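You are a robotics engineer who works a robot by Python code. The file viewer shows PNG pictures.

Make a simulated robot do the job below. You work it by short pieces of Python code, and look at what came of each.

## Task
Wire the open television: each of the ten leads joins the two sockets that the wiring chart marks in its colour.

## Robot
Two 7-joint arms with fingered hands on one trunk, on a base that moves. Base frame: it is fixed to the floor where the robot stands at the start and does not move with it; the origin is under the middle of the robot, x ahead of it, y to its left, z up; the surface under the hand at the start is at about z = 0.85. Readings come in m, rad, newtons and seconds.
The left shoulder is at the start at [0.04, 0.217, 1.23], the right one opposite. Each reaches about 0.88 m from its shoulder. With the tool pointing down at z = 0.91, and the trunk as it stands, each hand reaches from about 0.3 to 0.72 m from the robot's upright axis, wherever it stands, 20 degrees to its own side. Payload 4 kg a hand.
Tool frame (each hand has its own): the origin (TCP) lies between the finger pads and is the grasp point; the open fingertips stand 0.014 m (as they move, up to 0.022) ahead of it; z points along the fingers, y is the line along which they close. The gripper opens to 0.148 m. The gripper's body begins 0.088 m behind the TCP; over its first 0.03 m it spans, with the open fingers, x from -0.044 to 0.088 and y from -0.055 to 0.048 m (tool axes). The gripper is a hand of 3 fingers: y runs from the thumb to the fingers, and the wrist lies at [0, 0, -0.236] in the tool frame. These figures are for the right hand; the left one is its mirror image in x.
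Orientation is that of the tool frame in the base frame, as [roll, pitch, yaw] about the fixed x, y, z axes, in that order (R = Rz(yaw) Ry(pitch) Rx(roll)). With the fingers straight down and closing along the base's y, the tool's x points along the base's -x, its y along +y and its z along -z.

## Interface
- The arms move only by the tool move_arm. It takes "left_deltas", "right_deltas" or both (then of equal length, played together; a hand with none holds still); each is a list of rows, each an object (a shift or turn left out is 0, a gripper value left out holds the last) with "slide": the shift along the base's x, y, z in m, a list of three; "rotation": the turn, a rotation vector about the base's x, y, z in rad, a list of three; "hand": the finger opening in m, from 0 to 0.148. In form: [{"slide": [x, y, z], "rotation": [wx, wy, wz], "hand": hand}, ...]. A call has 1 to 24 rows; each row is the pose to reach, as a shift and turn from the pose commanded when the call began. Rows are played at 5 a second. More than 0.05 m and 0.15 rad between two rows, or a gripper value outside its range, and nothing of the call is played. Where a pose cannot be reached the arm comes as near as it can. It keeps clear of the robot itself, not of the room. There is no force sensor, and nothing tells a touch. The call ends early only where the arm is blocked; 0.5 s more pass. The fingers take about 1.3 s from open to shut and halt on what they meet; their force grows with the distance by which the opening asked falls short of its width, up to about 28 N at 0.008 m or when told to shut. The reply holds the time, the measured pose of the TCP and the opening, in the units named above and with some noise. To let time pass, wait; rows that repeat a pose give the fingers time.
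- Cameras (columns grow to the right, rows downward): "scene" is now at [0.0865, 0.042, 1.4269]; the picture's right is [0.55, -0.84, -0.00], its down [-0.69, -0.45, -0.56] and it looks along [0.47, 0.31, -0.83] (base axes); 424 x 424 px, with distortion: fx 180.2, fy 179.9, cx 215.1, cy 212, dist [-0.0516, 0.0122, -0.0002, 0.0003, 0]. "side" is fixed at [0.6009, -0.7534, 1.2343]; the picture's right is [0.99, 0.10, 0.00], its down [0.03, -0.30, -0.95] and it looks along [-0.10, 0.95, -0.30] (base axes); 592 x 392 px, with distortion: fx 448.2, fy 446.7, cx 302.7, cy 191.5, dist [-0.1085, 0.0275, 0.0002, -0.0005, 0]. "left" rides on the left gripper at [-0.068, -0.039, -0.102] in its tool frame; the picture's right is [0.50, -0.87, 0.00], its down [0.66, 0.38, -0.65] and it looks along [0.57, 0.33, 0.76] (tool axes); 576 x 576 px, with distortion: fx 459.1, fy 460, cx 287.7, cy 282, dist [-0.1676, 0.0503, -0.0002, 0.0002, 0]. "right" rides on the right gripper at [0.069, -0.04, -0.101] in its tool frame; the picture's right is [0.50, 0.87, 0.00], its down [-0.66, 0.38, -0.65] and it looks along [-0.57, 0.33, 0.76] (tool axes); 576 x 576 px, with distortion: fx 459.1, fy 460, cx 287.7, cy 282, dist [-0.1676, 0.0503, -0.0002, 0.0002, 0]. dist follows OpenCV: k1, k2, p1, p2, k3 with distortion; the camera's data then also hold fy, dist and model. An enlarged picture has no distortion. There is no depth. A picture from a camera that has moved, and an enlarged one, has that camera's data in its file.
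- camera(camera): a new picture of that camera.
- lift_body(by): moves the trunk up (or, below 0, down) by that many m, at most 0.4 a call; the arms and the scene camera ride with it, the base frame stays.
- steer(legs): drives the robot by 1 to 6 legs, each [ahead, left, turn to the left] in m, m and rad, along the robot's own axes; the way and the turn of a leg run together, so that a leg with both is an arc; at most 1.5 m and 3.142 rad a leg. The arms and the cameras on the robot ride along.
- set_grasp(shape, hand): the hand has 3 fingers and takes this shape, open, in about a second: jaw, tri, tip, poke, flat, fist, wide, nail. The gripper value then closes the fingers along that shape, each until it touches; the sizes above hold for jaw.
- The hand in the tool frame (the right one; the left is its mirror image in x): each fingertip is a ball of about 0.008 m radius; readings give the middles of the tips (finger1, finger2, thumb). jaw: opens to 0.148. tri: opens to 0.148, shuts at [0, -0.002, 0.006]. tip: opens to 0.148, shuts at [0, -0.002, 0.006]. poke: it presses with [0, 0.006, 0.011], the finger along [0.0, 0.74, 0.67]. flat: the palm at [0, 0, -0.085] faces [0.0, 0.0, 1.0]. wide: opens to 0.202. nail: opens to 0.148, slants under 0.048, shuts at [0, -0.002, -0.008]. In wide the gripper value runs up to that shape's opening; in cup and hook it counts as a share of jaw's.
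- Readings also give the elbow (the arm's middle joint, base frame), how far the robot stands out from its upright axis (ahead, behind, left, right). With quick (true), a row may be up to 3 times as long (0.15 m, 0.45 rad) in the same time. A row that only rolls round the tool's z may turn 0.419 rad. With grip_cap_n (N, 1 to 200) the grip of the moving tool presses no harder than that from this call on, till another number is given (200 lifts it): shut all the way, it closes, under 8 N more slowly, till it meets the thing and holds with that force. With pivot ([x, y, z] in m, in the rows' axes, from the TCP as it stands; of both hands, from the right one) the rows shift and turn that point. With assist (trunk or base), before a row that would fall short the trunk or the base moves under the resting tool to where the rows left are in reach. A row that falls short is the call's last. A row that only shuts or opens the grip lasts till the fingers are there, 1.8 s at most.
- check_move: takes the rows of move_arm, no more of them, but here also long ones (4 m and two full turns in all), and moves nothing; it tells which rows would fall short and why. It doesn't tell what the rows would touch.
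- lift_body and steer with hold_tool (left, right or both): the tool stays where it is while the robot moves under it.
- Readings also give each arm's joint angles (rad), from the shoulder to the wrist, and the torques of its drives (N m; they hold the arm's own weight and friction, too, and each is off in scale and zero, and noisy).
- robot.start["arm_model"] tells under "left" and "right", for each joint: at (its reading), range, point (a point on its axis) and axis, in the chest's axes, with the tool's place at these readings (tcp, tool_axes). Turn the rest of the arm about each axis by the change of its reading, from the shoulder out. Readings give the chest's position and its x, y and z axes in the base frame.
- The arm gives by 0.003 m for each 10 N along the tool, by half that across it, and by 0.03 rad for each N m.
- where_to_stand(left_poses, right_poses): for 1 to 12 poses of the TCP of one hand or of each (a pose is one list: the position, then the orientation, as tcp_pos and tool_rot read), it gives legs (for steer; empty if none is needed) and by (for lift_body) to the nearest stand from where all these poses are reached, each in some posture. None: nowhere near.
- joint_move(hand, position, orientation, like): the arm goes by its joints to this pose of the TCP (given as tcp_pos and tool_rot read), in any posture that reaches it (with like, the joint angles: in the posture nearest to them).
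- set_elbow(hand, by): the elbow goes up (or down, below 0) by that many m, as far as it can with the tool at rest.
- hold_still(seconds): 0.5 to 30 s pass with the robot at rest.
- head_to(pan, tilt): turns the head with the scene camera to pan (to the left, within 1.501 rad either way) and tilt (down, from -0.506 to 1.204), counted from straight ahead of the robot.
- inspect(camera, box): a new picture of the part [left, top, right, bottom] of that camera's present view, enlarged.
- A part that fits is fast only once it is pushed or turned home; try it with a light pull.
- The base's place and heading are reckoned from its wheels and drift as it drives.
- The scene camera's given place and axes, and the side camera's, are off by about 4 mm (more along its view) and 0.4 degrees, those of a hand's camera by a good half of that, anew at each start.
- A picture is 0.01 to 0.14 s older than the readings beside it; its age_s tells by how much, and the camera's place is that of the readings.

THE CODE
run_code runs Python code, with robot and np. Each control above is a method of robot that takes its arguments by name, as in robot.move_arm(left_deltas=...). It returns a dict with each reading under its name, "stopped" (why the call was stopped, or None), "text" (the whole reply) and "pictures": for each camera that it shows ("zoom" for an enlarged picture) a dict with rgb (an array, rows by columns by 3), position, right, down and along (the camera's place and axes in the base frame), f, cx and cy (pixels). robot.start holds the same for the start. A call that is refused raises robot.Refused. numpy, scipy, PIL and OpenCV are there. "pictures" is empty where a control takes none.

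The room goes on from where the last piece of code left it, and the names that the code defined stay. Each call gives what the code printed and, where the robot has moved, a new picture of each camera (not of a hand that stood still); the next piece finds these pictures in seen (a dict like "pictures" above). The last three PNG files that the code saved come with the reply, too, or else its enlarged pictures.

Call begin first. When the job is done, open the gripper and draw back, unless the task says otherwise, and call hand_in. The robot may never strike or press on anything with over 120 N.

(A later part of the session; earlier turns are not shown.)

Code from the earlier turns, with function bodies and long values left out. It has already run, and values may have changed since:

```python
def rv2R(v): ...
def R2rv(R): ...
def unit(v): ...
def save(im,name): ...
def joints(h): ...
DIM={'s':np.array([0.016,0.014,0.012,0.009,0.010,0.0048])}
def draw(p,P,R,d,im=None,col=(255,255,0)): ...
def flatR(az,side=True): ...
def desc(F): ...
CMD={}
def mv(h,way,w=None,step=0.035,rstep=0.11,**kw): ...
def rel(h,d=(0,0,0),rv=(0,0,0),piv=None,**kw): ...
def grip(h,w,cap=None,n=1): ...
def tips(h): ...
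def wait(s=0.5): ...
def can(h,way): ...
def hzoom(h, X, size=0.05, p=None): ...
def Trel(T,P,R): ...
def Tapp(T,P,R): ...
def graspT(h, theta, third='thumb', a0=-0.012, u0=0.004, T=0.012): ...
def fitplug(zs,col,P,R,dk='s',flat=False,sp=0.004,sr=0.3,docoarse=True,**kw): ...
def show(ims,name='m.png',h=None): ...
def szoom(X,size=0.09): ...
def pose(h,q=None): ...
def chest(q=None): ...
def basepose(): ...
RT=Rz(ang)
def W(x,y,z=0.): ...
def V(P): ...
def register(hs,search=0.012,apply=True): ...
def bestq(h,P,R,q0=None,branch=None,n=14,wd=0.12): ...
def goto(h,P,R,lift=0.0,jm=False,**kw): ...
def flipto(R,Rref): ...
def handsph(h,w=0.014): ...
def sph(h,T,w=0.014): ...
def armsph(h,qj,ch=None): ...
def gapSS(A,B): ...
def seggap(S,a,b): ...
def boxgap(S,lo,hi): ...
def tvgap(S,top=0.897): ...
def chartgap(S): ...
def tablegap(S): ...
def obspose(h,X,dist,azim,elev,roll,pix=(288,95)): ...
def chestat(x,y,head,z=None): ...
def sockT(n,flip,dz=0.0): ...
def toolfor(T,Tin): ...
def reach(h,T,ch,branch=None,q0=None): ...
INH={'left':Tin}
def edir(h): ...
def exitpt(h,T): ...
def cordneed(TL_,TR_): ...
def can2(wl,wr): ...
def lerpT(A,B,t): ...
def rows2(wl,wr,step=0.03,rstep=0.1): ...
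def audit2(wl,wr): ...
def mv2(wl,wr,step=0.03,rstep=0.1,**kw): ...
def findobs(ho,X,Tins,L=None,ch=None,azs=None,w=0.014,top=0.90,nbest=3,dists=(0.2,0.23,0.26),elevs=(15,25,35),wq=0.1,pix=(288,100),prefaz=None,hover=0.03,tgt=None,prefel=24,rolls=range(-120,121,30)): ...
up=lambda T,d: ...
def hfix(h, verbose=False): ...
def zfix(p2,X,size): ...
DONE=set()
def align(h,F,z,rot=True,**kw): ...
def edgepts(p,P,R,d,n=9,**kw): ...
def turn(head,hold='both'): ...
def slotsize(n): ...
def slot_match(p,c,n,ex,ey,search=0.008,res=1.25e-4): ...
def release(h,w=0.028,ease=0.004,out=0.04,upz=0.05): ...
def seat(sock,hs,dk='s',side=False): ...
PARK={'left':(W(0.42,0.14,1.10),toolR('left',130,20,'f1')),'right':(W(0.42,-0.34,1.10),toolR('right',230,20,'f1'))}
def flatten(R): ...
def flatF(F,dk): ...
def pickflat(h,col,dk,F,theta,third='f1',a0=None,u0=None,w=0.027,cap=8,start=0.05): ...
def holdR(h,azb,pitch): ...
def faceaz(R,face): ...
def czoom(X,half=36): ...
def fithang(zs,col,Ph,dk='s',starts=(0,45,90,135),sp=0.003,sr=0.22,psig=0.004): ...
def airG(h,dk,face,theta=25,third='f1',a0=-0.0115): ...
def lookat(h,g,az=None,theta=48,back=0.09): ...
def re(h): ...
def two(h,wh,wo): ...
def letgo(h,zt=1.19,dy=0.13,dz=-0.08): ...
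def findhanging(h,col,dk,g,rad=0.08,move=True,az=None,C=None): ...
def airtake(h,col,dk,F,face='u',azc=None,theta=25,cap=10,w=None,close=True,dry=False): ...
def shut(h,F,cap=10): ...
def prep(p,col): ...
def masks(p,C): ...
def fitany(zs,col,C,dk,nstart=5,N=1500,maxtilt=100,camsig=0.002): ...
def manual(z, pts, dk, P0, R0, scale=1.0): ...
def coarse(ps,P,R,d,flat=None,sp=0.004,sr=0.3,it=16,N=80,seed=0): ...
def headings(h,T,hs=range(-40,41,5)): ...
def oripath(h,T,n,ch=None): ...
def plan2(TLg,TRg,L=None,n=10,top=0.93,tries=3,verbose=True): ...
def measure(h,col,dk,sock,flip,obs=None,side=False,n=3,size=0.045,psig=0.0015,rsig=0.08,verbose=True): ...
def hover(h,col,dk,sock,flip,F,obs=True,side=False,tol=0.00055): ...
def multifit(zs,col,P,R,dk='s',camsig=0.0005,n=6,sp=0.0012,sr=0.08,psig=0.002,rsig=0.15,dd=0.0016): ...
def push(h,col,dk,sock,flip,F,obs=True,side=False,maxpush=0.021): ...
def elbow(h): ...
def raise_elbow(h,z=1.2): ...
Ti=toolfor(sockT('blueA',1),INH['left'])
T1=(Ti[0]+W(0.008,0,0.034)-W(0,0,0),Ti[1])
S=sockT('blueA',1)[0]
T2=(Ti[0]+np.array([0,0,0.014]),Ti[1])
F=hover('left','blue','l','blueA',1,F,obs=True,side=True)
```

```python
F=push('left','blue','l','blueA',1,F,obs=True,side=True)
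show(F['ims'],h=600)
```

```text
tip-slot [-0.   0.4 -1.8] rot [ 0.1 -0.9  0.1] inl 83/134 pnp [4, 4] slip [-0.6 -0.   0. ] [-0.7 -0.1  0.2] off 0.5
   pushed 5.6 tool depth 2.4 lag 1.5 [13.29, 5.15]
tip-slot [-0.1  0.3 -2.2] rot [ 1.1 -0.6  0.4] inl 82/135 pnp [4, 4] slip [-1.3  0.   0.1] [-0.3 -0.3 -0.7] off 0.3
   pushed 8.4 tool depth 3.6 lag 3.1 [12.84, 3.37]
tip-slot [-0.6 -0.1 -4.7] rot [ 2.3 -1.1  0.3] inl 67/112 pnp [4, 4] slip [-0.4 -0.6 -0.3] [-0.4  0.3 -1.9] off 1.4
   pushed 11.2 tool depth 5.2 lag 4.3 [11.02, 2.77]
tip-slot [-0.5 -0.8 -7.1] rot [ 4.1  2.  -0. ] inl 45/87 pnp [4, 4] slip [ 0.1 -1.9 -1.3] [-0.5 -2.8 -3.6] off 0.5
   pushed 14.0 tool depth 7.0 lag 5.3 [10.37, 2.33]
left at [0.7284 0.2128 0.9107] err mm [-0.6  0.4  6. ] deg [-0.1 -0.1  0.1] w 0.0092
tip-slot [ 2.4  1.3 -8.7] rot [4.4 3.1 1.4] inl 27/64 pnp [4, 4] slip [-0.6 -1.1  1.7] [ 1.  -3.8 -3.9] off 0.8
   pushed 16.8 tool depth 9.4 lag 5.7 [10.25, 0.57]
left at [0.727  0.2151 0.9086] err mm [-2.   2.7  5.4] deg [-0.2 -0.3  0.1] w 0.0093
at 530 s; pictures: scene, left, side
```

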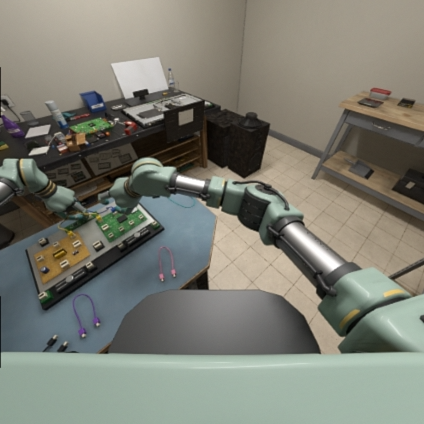

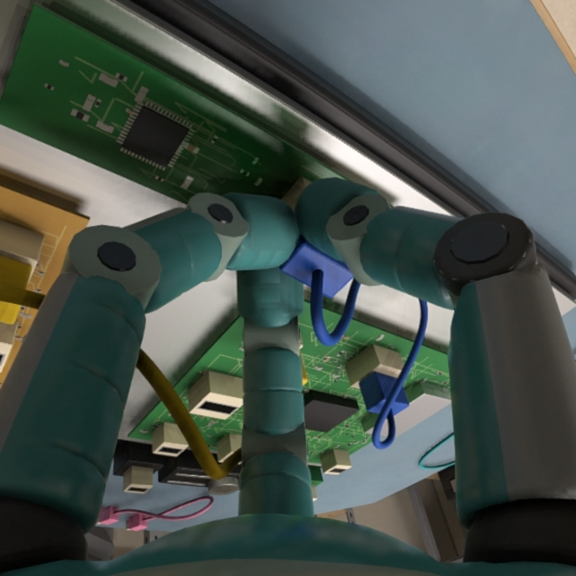

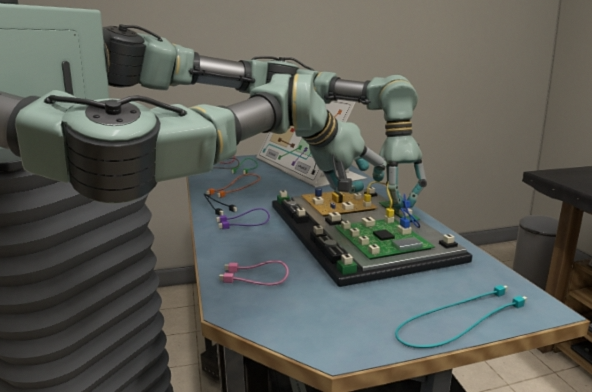

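View /workdir/runs/start0/m.png

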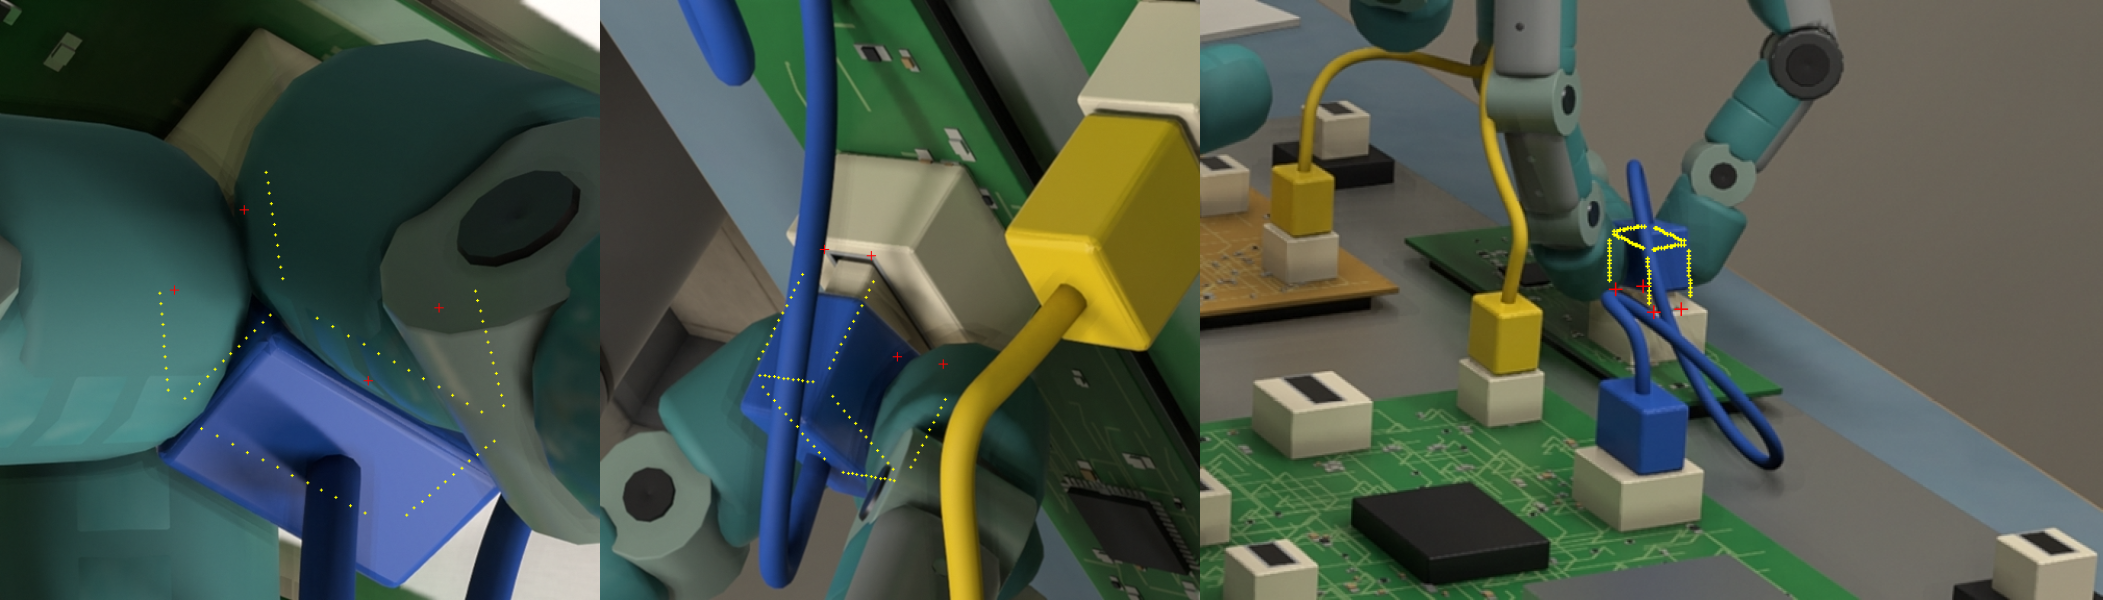

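```python
rel('left',(0,0,0.004));wait(0.5)
S=sockT('blueA',1)
zs=[hzoom('left',S[0]+[0,0,0.012],0.045),hzoom('right',S[0]+[0,0,0.01],0.05),szoom(S[0]+[0,0,0.01],0.05)]
F2=multifit(zs,'blue',S[0]+[0,0,0.004],S[1],'l',n=4,psig=0.002)
print(F2['inl'],F2['n'],(V(F2['P'])-V(S[0]))*1000,np.degrees(RT.T@R2rv(F2['R']@S[1].T)))
print(tips('left'),V(pose('left')[0]))
show([z['rgb'] for z in zs]+F2['ims'][1:2],h=520)
```

```text
left at [0.727 0.215 0.909] err mm [-2.   2.6  1.8] deg [-0.1 -0.1  0.1] w 0.0093
88 187 [ 1.4 -0.2  3. ] [-15.6612  -1.7905 -17.1584]
[[-0.0034  0.0013  0.0016]
 [ 0.007   0.0088  0.0047]
 [ 0.0006 -0.0128  0.0063]] [ 0.7504 -0.1082  0.9091]
at 531 s; pictures: scene, side
```

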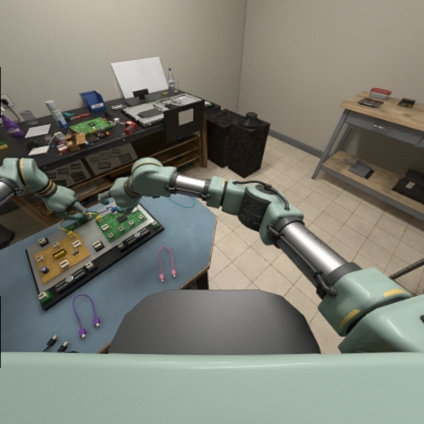

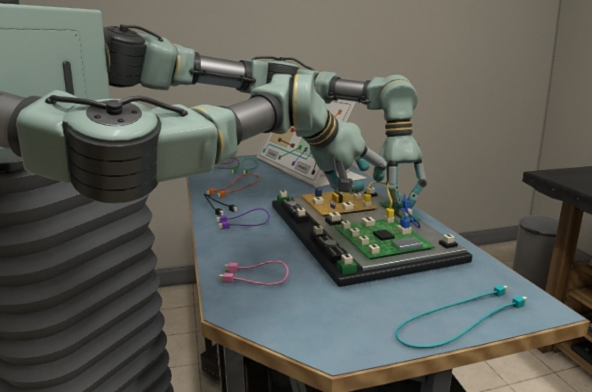

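View /workdir/runs/start0/m.png

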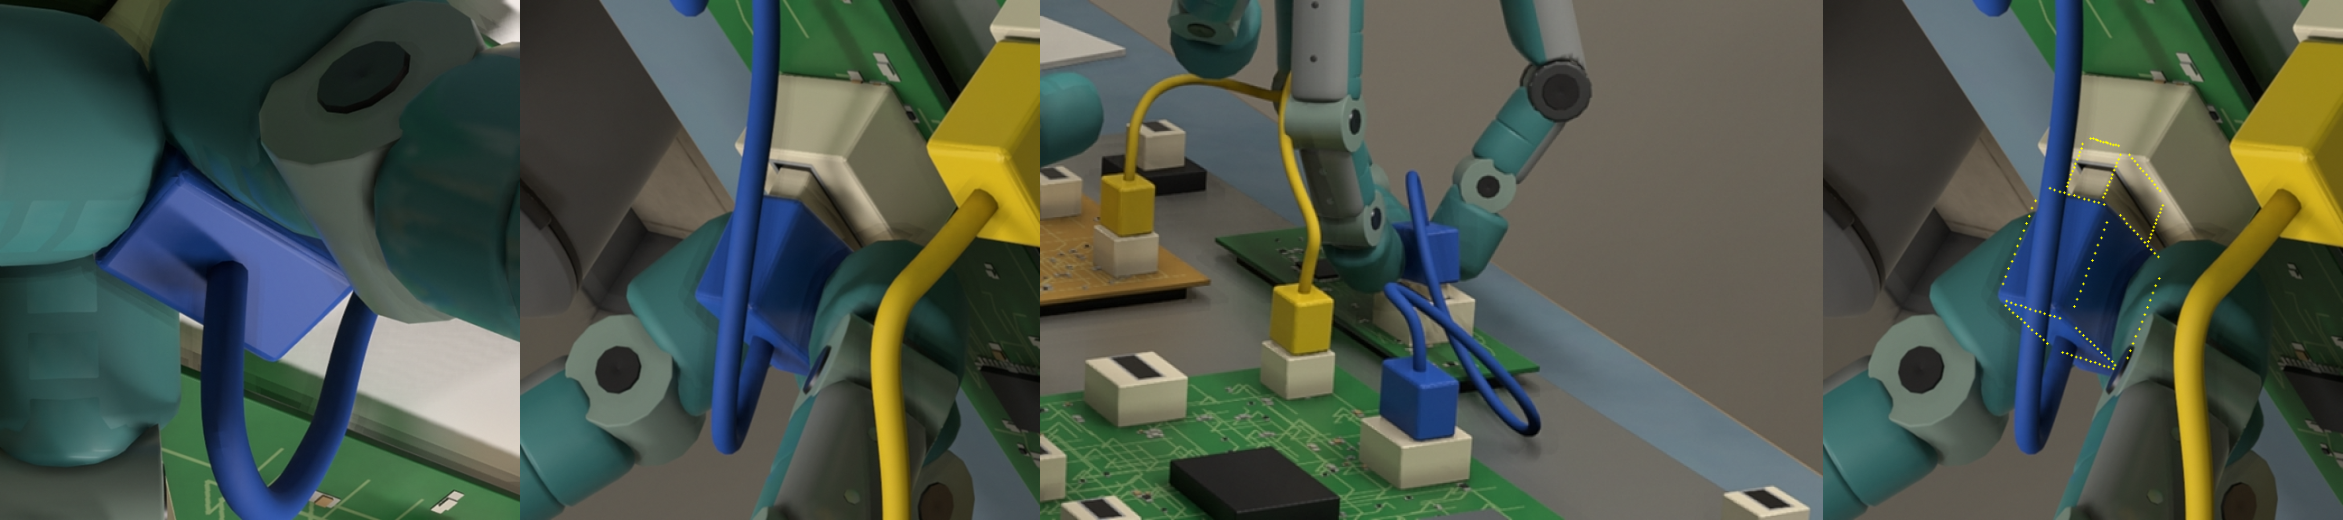

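```python
grip('left',0.022,cap=12);wait(1.0)
print(tips('left'))
rel('left',(0,0,0.012),step=0.006);wait(0.5)
zs=[hzoom('left',S[0]+[0,0,0.012],0.05),hzoom('right',S[0]+[0,0,0.012],0.05),szoom(S[0]+[0,0,0.01],0.05)]
F2=multifit(zs,'blue',S[0]+[0,0,0.004],S[1],'l',n=4,psig=0.002)
print(F2['inl'],F2['n'],(V(F2['P'])-V(S[0]))*1000,np.degrees(RT.T@R2rv(F2['R']@S[1].T)))
show(F2['ims'],h=600)
```

```text
[[-0.0161  0.0103  0.0059]
 [ 0.017   0.009   0.0065]
 [-0.0007 -0.0187  0.0061]]
left at [0.7267 0.2104 0.919 ] err mm [-2.3 -2.  -0.2] deg [ 0.1 -0.  -0. ] w 0.0211
133 224 [-0.1  1.5  3.1] [-10.525    3.3777  -0.0416]
at 535 s; pictures: scene, left, side
```

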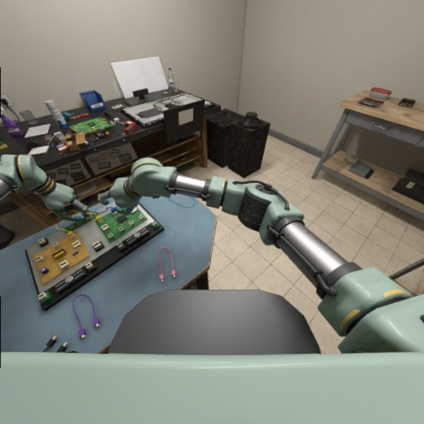

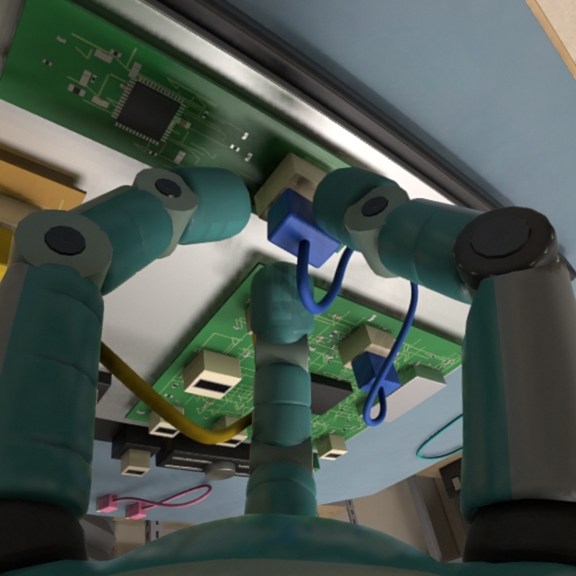

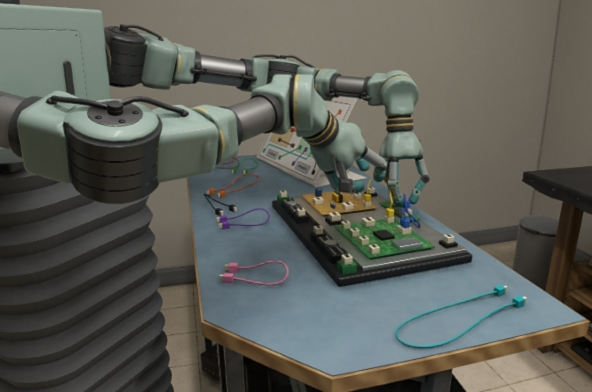

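View /workdir/runs/start0/m.png

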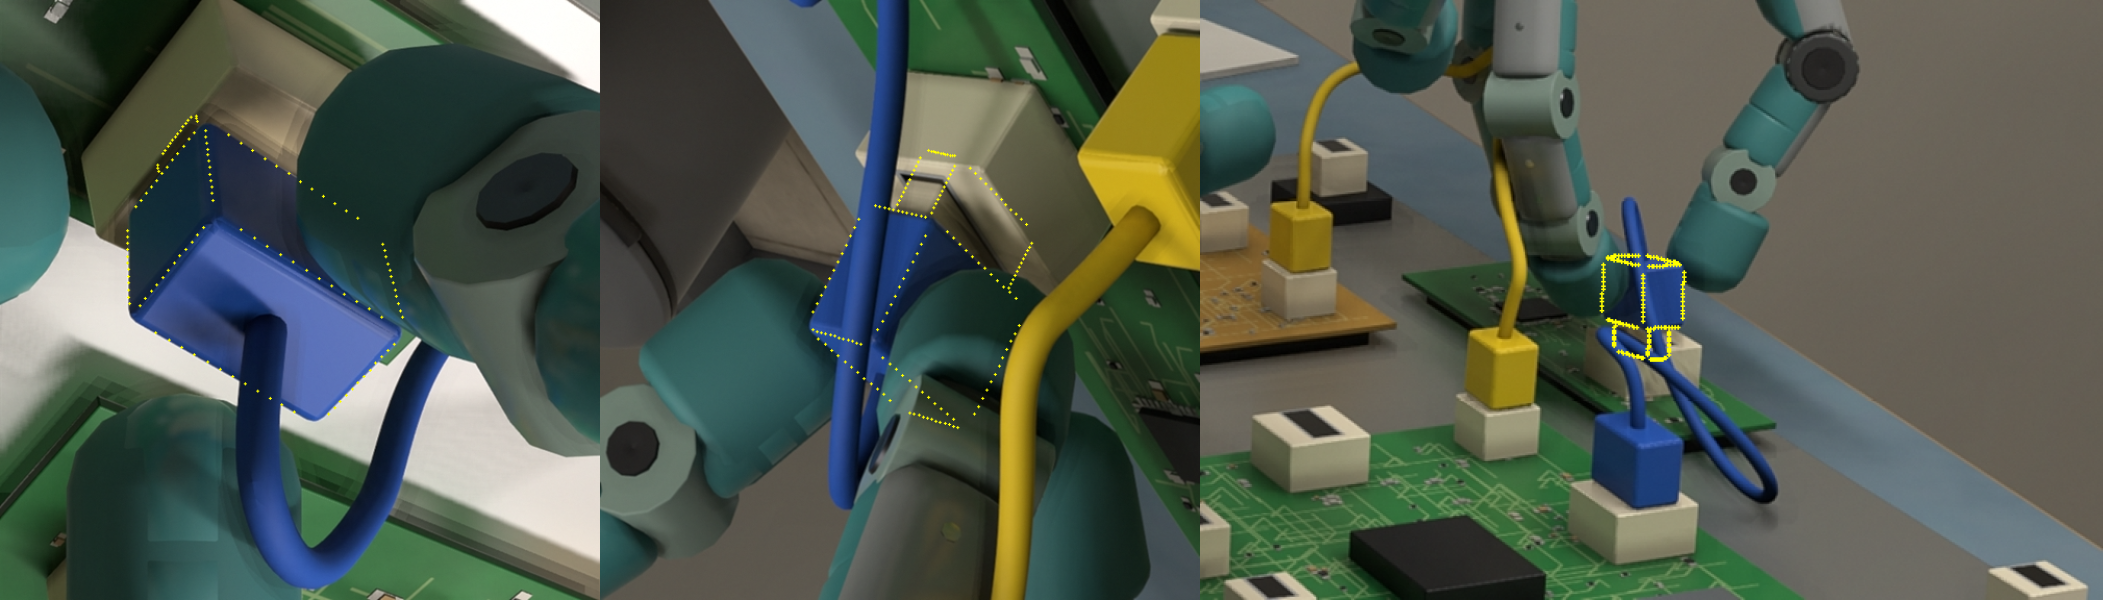

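```python
def upright(R):
    z=R[:,2];ax=np.cross(z,[0,0,-1.]);return rv2R(unit(ax)*np.arcsin(np.linalg.norm(ax)))@R
Rv=upright(CMD['left'][1])
dW=lambda x,y,z=0:RT@np.array([x,y,z],float)
Pc=S[0]+dW(0,0.002,0.016+0.0031+0.0017+0.008+0.003+0.006)
print(V(Pc),can('left',[(Pc,Rv),(Pc-[0,0,0.016],Rv)]))
P1=CMD['left'][0].copy();P1[2]=Pc[2]
mv('left',[(P1,CMD['left'][1]),(Pc,Rv)],step=0.008,rstep=0.06);wait(0.5)
grip('left',0.015,cap=3);wait(1.0);grip('left',0.009,cap=3);wait(1.0)
print(tips('left'))
def look3(h,ho,S,side=True,size=0.05):
    zs=[hzoom(h,S[0]+[0,0,0.015],size),hzoom(ho,S[0]+[0,0,0.012],size)]+([szoom(S[0]+[0,0,0.012],size)] if side else [])
    show([z['rgb'] for z in zs],h=600);return zs
zs=look3('left','right',S)
```

```text
[ 0.75   -0.1228  0.9344] (True, 'every row is in reach')
left at [0.7307 0.2004 0.9352] err mm [-2.1 -1.   0.8] deg [0.1 0.1 0. ] w 0.0211
[[-0.0107  0.0078  0.0056]
 [ 0.0109  0.0053  0.0062]
 [ 0.0006 -0.0117  0.0057]]
at 541 s; pictures: scene, left, side
```

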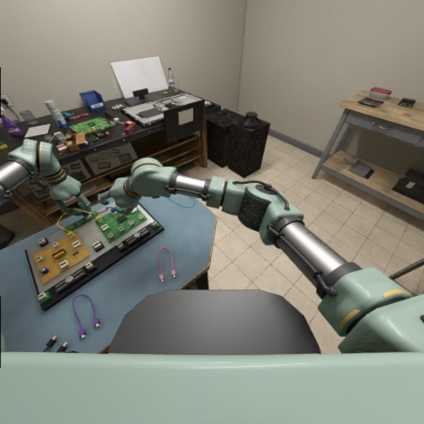

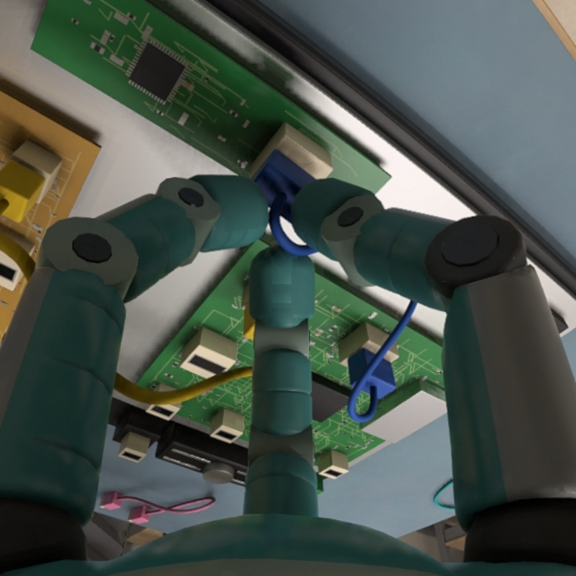

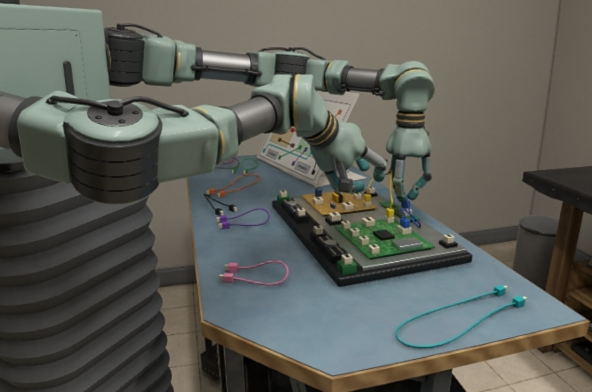

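View /workdir/runs/start0/m.png

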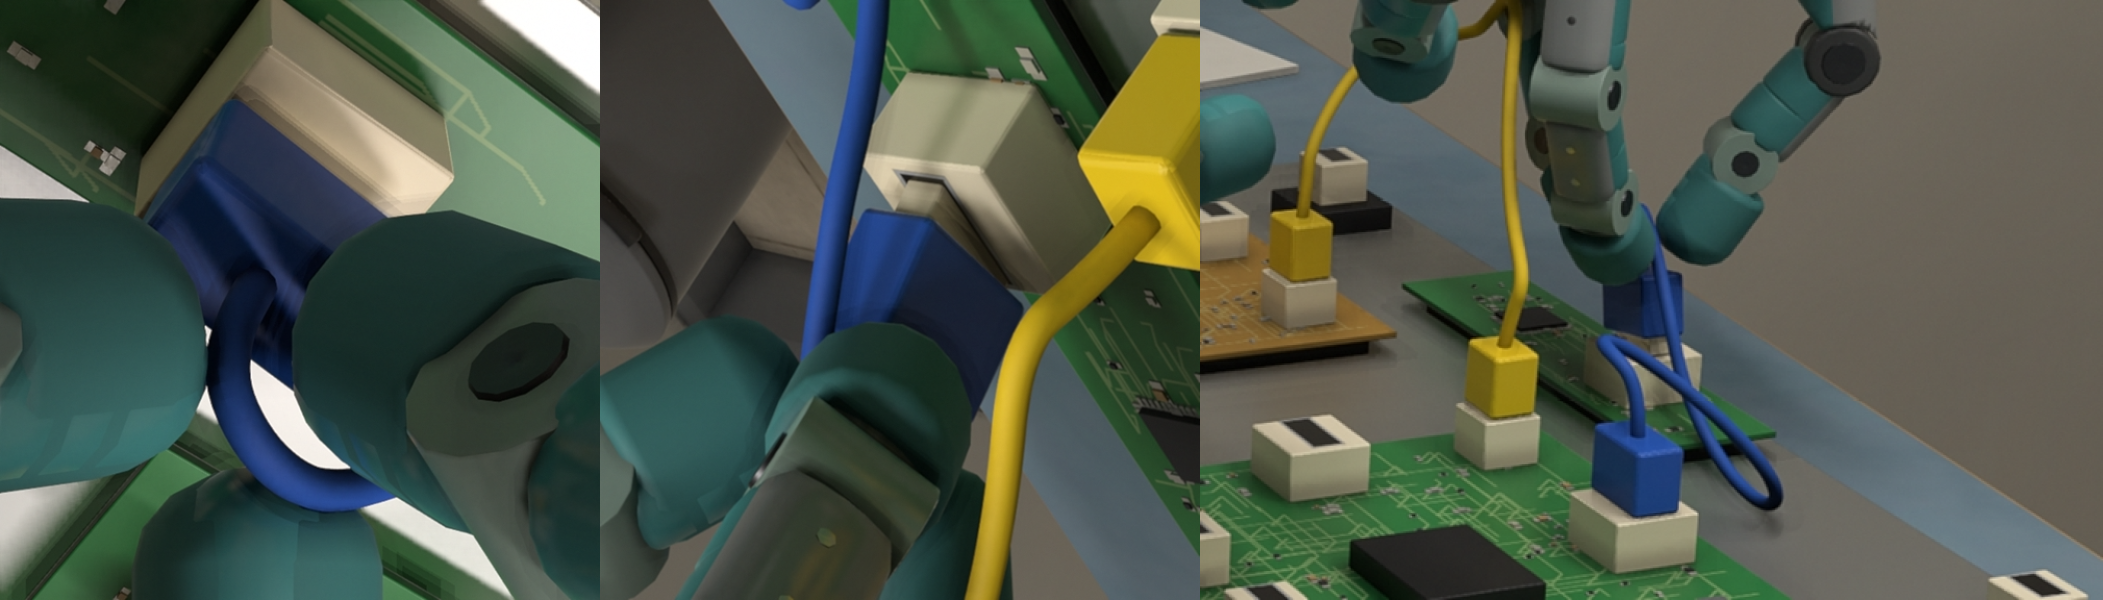

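```python
grip('left',0.0055,cap=3);wait(1.0);grip('left',0.0055,cap=20);wait(0.5)
print(tips('left'))
ims=[]
for k,(dy,z) in enumerate([(0.002,0.9310),(0.001,0.9275),(0.0,0.9245),(0.0,0.9215)]):
    P=S[0]+dW(0.002,dy,0);P[2]=z
    mv('left',[(P,Rv)],verbose=False);wait(0.5)
    print(k,(V(pose('left')[0])-V(S[0]))*1000,'lag',(pose('left')[0][2]-z)*1000,tips('left').ravel()*1000)
    ims.append(hzoom('right',S[0]+[0,0,0.006],0.04)['rgb'])
show(ims,h=520)
```

```text
[[-0.0082  0.0045  0.0054]
 [ 0.009   0.0049  0.0052]
 [-0.0001 -0.0109  0.0057]]
0 [ 0.5  1.7 34.2] lag -0.20000000000020002 [ -9.5   4.4   6.2   9.7   4.6   6.1   0.3 -10.    6.6]
1 [ 2.   0.2 33.5] lag 2.5999999999999357 [-10.1   4.8   4.7   9.2   4.9   5.3   0.3 -10.    6.6]
2 [ 0.6 -1.2 30. ] lag 2.0999999999998797 [ -9.6   6.    5.9   9.1   6.4   5.7   0.3 -10.    6.6]
3 [-0.1 -0.8 28.7] lag 3.7999999999999146 [ -7.6   4.3   3.8   9.1   6.4   5.7   0.4 -10.5   5.8]
at 550 s; pictures: scene, left, side
```

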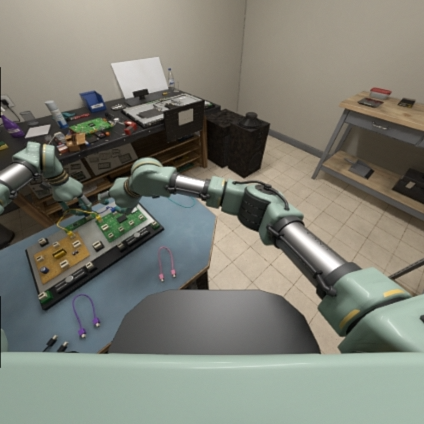

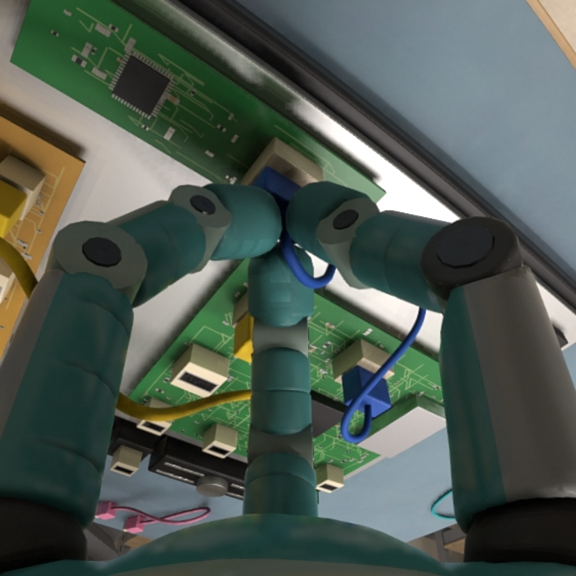

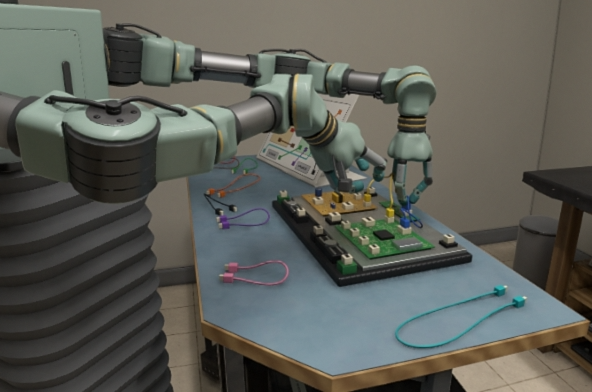

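View /workdir/runs/start0/m.png

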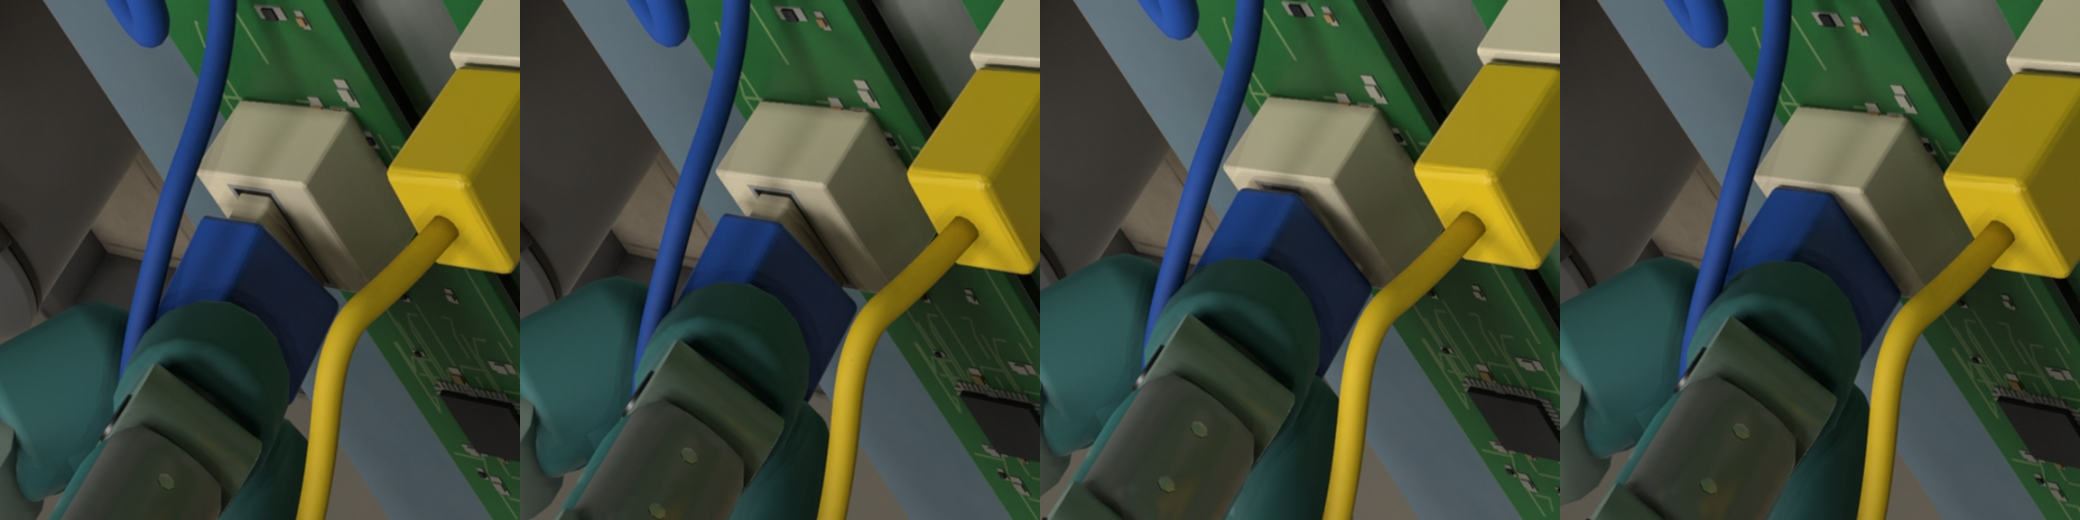

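```python
P=CMD['left'][0]-[0,0,0.0025]
mv('left',[(P,Rv)],verbose=False);wait(0.5)
print((V(pose('left')[0])-V(S[0]))*1000,'lag',(pose('left')[0][2]-P[2])*1000)
rel('left',(0,0,0.008));grip('left',0.028,cap=10);wait(1.0)
rel('left',dW(0.004,0.0,0.035),step=0.012);wait(0.5)
DONE.add('blueA')
r=seat('blueA',['left','right'],'l',side=True);print(type(r))
```

```text
left at [0.7345 0.1997 0.926 ] err mm [-0.6 -0.4  6.3] deg [ 0.1 -0.   0. ] w 0.0061
[ 0.8 -0.8 29.7] lag 6.619999999999848
left at [0.7352 0.1985 0.9281] err mm [ 0.2 -1.5 -0.8] deg [-0.2  0.2 -0.1] w 0.0052
left at [0.7393 0.2019 0.9619] err mm [ 0.7  0.1 -2. ] deg [-0.2  0.2 -0.1] w 0.0291
seat blueA [-0.3 -0.3 -0.3] a [-0.002  0.008 -1.   ] inl 119/159
<class 'list'>
at 555 s; pictures: scene, left, side, 976_zoom.png, 978_zoom.png, 979_zoom.png
```

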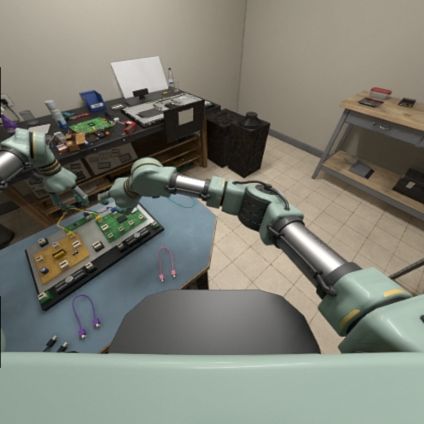

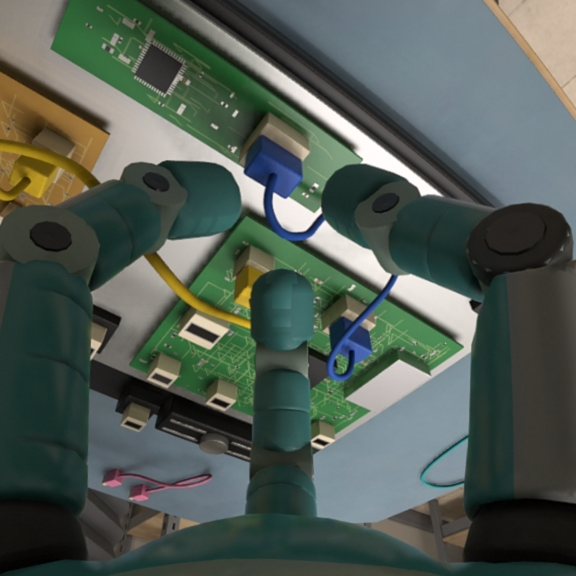

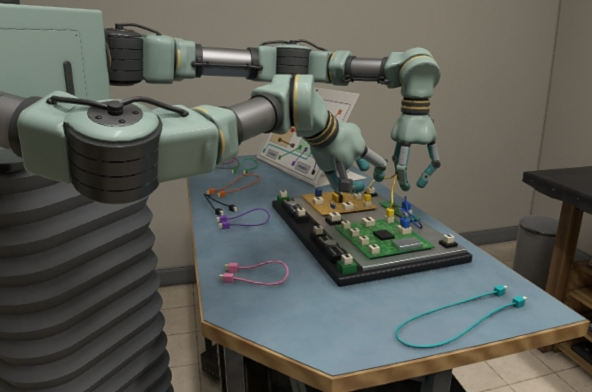

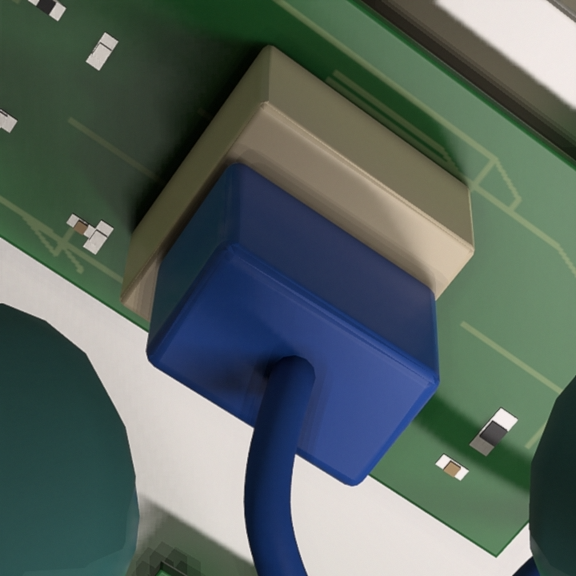

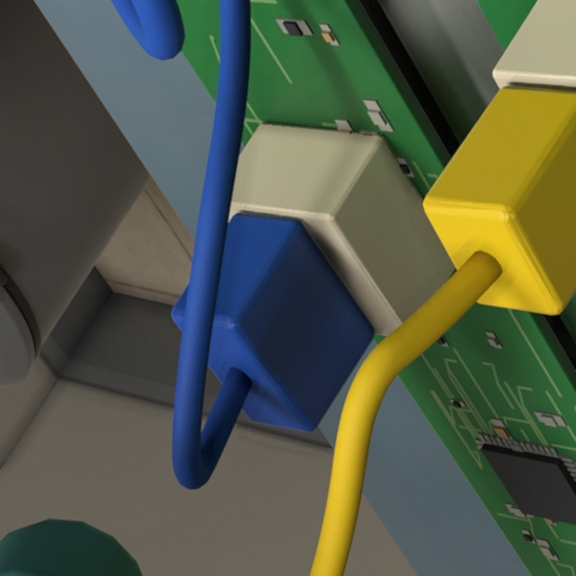

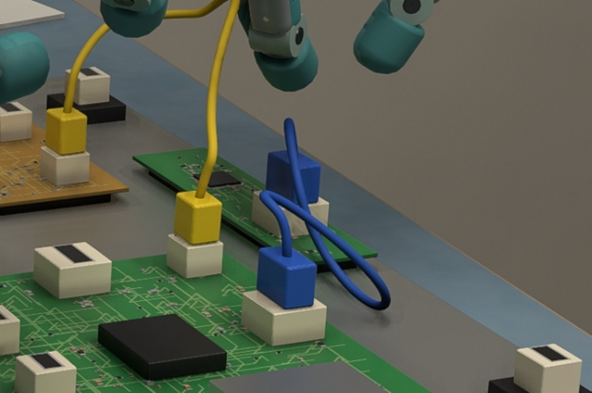

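View /workdir/runs/start0/m.png

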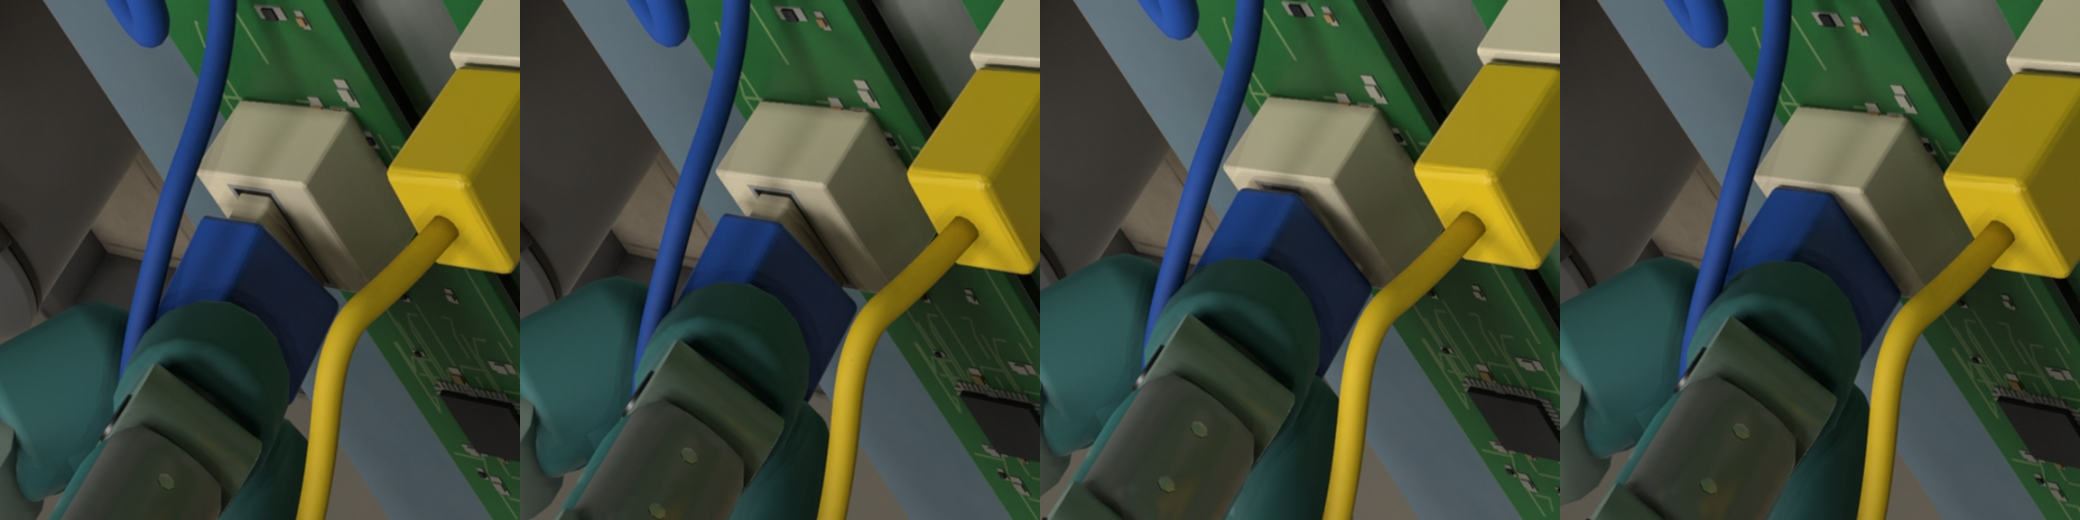

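```python
print({h:(V(PARK[h][0]),RT.T@PARK[h][1][:,2]) for h in PARK}); print(basepose()); print(joints('left'),joints('right'))
mv('left',[(CMD['left'][0]+dW(0.015,0,0.03),CMD['left'][1]),(CMD['left'][0]+dW(0.015,0,0.10),CMD['left'][1])])
rel('right',dW(-0.03,-0.02,0.08))
im=szoom(W(0.7,-0.12,0.95),0.2)['rgb'];save(im,'t1.png')
```

```text
{'left': (array([0.42, 0.14, 1.1 ]), array([ 0.2198, -0.262 , -0.9397])), 'right': (array([ 0.42, -0.34,  1.1 ]), array([ 0.2198,  0.262 , -0.9397]))}
(array([ 0.0326, -0.0952]), np.float64(-20.186817392504818))
[ 1.449  0.939 -1.431  0.97  -2.264  1.899 -0.218] [ 1.286 -0.225 -1.381  1.227  1.297 -0.963 -1.304]
left at [0.7523 0.2099 1.063 ] err mm [ 0.   1.9 -0.9] deg [-0.2  0.  -0.1] w 0.0291
right at [0.6151 0.0175 1.0982] err mm [-1.9 -2.2  1. ] deg [-0.   0.1 -0.3] w 0.0278
at 557 s; pictures: scene, right, left, side, t1.png
```

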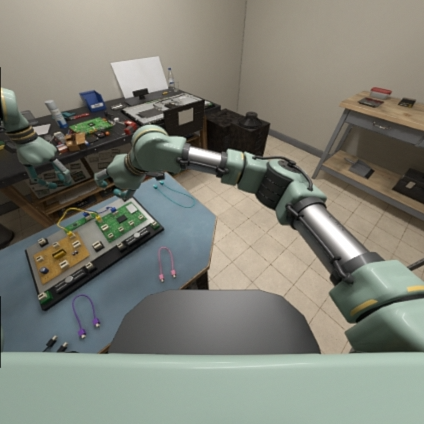

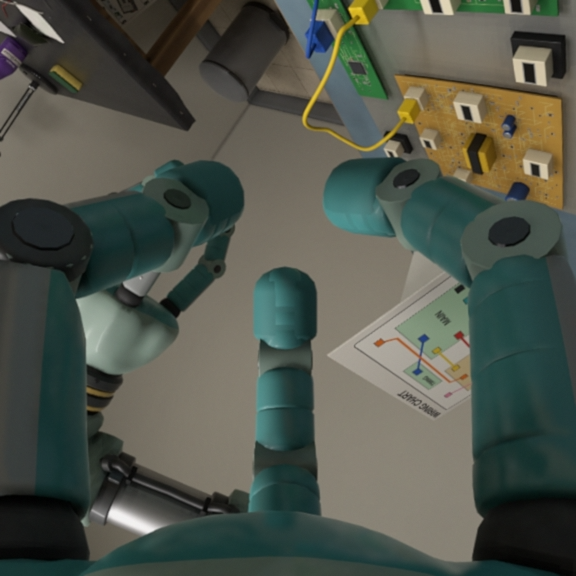

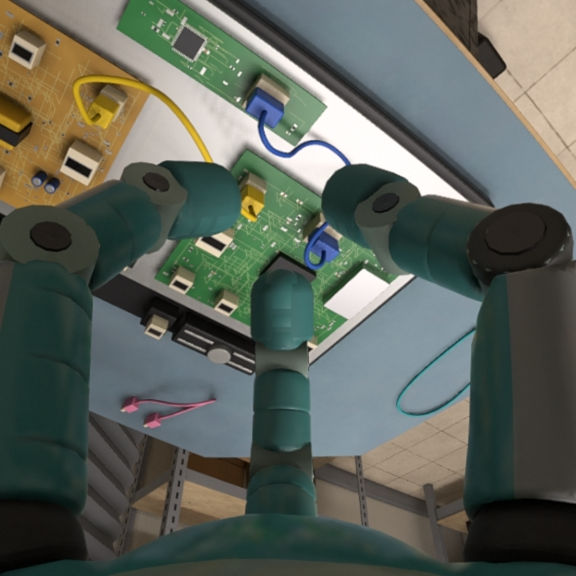

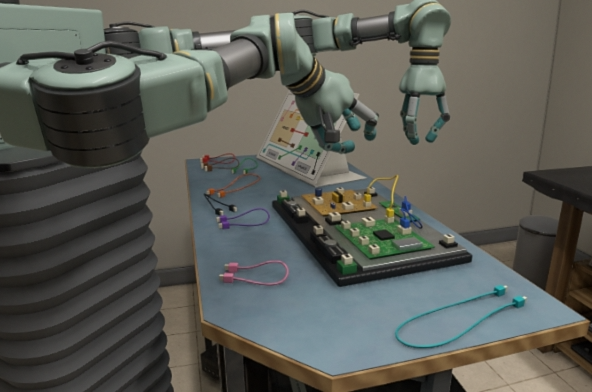

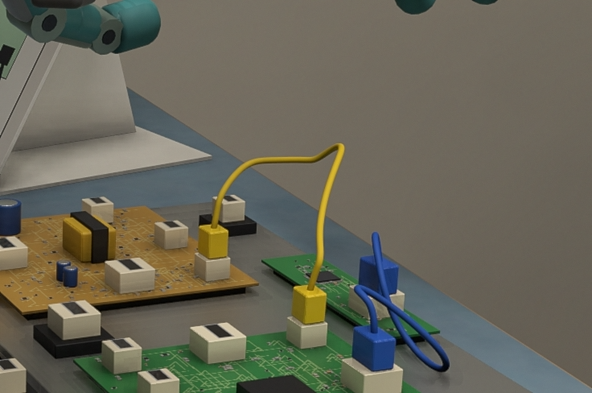

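```python
_show=show
def show(ims,name='m.png',h=None):
    h=h or 600
    asp=sum(i.shape[1]/i.shape[0] for i in ims)
    _show(ims,name,int(min(h,1940/asp)))
print(goto('right',W(0.42,-0.36,1.13),PARK['right'][1]))
print(goto('left',W(0.58,-0.02,1.12),CMD['left'][1]))
turn(0,hold='both')
print(basepose(),V(basepose()[0].tolist()+[0]))
print(register(['left','right'],search=0.012))
print(joints('left'),joints('right'))
```

```text
right at [ 0.5308 -0.1529  1.1324] err mm [-1.1 -1.1  2.4] deg [-0.  0.  0.] w 0.0278
True
left at [0.5329 0.2223 1.1166] err mm [-2.5 -1.6 -3.4] deg [ 0.  -0.1 -0.2] w 0.0291
True
base [-0.0098 -0.097   0.    ] -1.4 None {'left': array([ 10. , -15.6,   2.8]), 'right': array([ -2.4, -15.5,  -1. ])}
(array([ 0.0316, -0.0922]), np.float64(23.243383478411584)) [-0.0098 -0.097   0.    ]
left few ['tealA', 'redB', 'greenB']
right 8 e 0.029 shift [ 1.8 -5.4 -0.6] rot [-0.27  0.18 -0.29]
None
[ 1.765  0.25  -1.491  1.164 -2.22   2.189 -0.255] [ 1.819  1.161 -1.415  2.147  2.37  -1.794 -1.377]
at 568 s; pictures: scene, right, left, side
```

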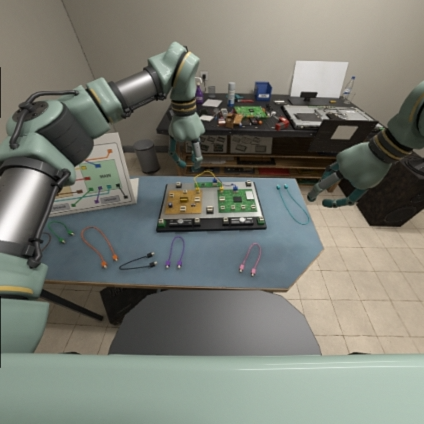

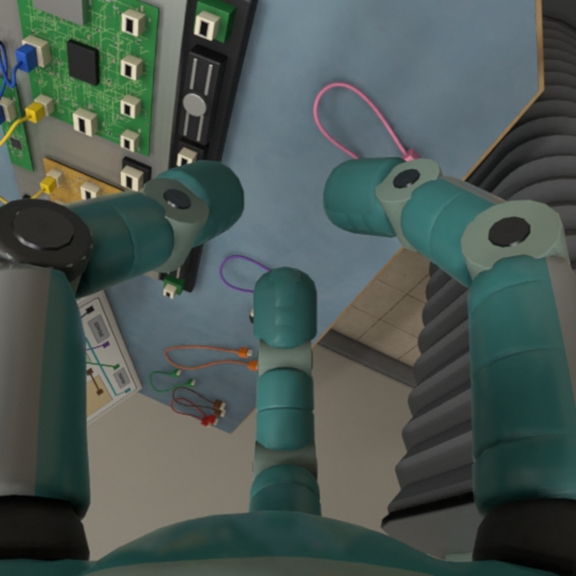

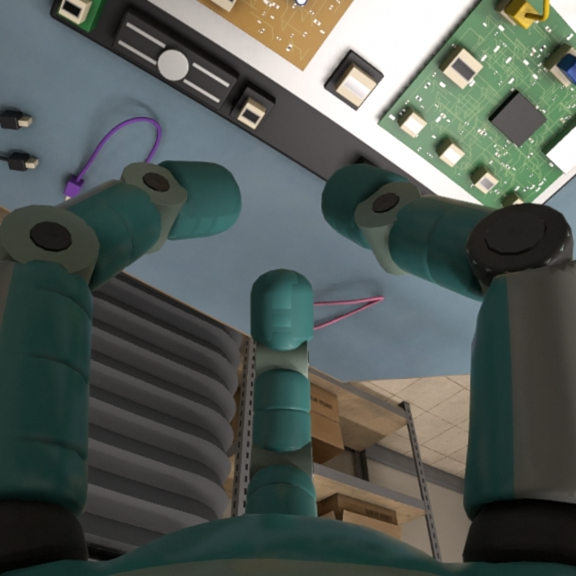

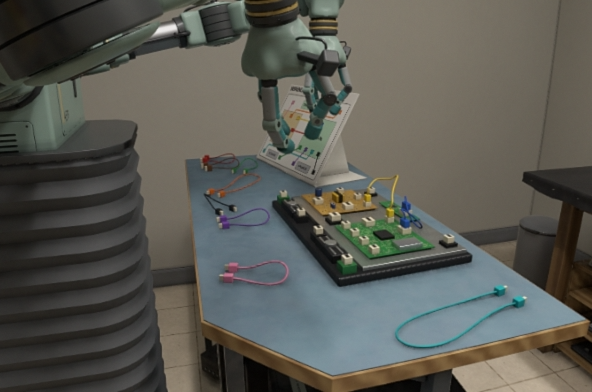

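```python
print(goto('left',W(0.45,0.12,1.13),PARK['left'][1]))
Fs=[]
for p in [(0.393,-0.080),(0.3915,-0.040)]:
    P=np.array([*p,0.8565]);z=szoom(P,0.05)
    F=fitplug([z],'pink',P,flatR(183),'s',flat=True);print(desc(F));Fs.append((F,z))
    G=graspT('right',35,'f1');T=Tapp((F['P'],F['R']),*G)
    print(V(T[0]),RT.T@T[1][:,2],reach('right',T,chest()),bestq('right',*T),tablegap(sph('right',T,0.027)),tvgap(sph('right',T,0.027)))
show([draw(z,F['P'],F['R'],DIM['s']) for F,z in Fs])
```

```text
left at [0.3565 0.2973 1.1272] err mm [-2.3  0.5 -2.8] deg [ 0.4 -0.2 -0.1] w 0.0291
True
P [ 0.3924 -0.0756  0.8558] az -174.2 el 0.7 u [ 0.017 -0.049  0.999] inl 85/125 med 0.090
[ 0.3366 -0.2371  0.8697] [-0.7719  0.2948 -0.5632] (-1, None) (99, None) -0.0013574420154555122 0.044757357779602686
P [ 0.391  -0.0366  0.8564] az -173.9 el 0.7 u [ 0.017 -0.045  0.999] inl 87/124 med 0.091
[ 0.3517 -0.201   0.8703] [-0.7743  0.2885 -0.5632] (-1, None) (99, None) -0.0007720459016617998 0.03566807929908054
at 571 s; pictures: scene, left, side, m.png
```

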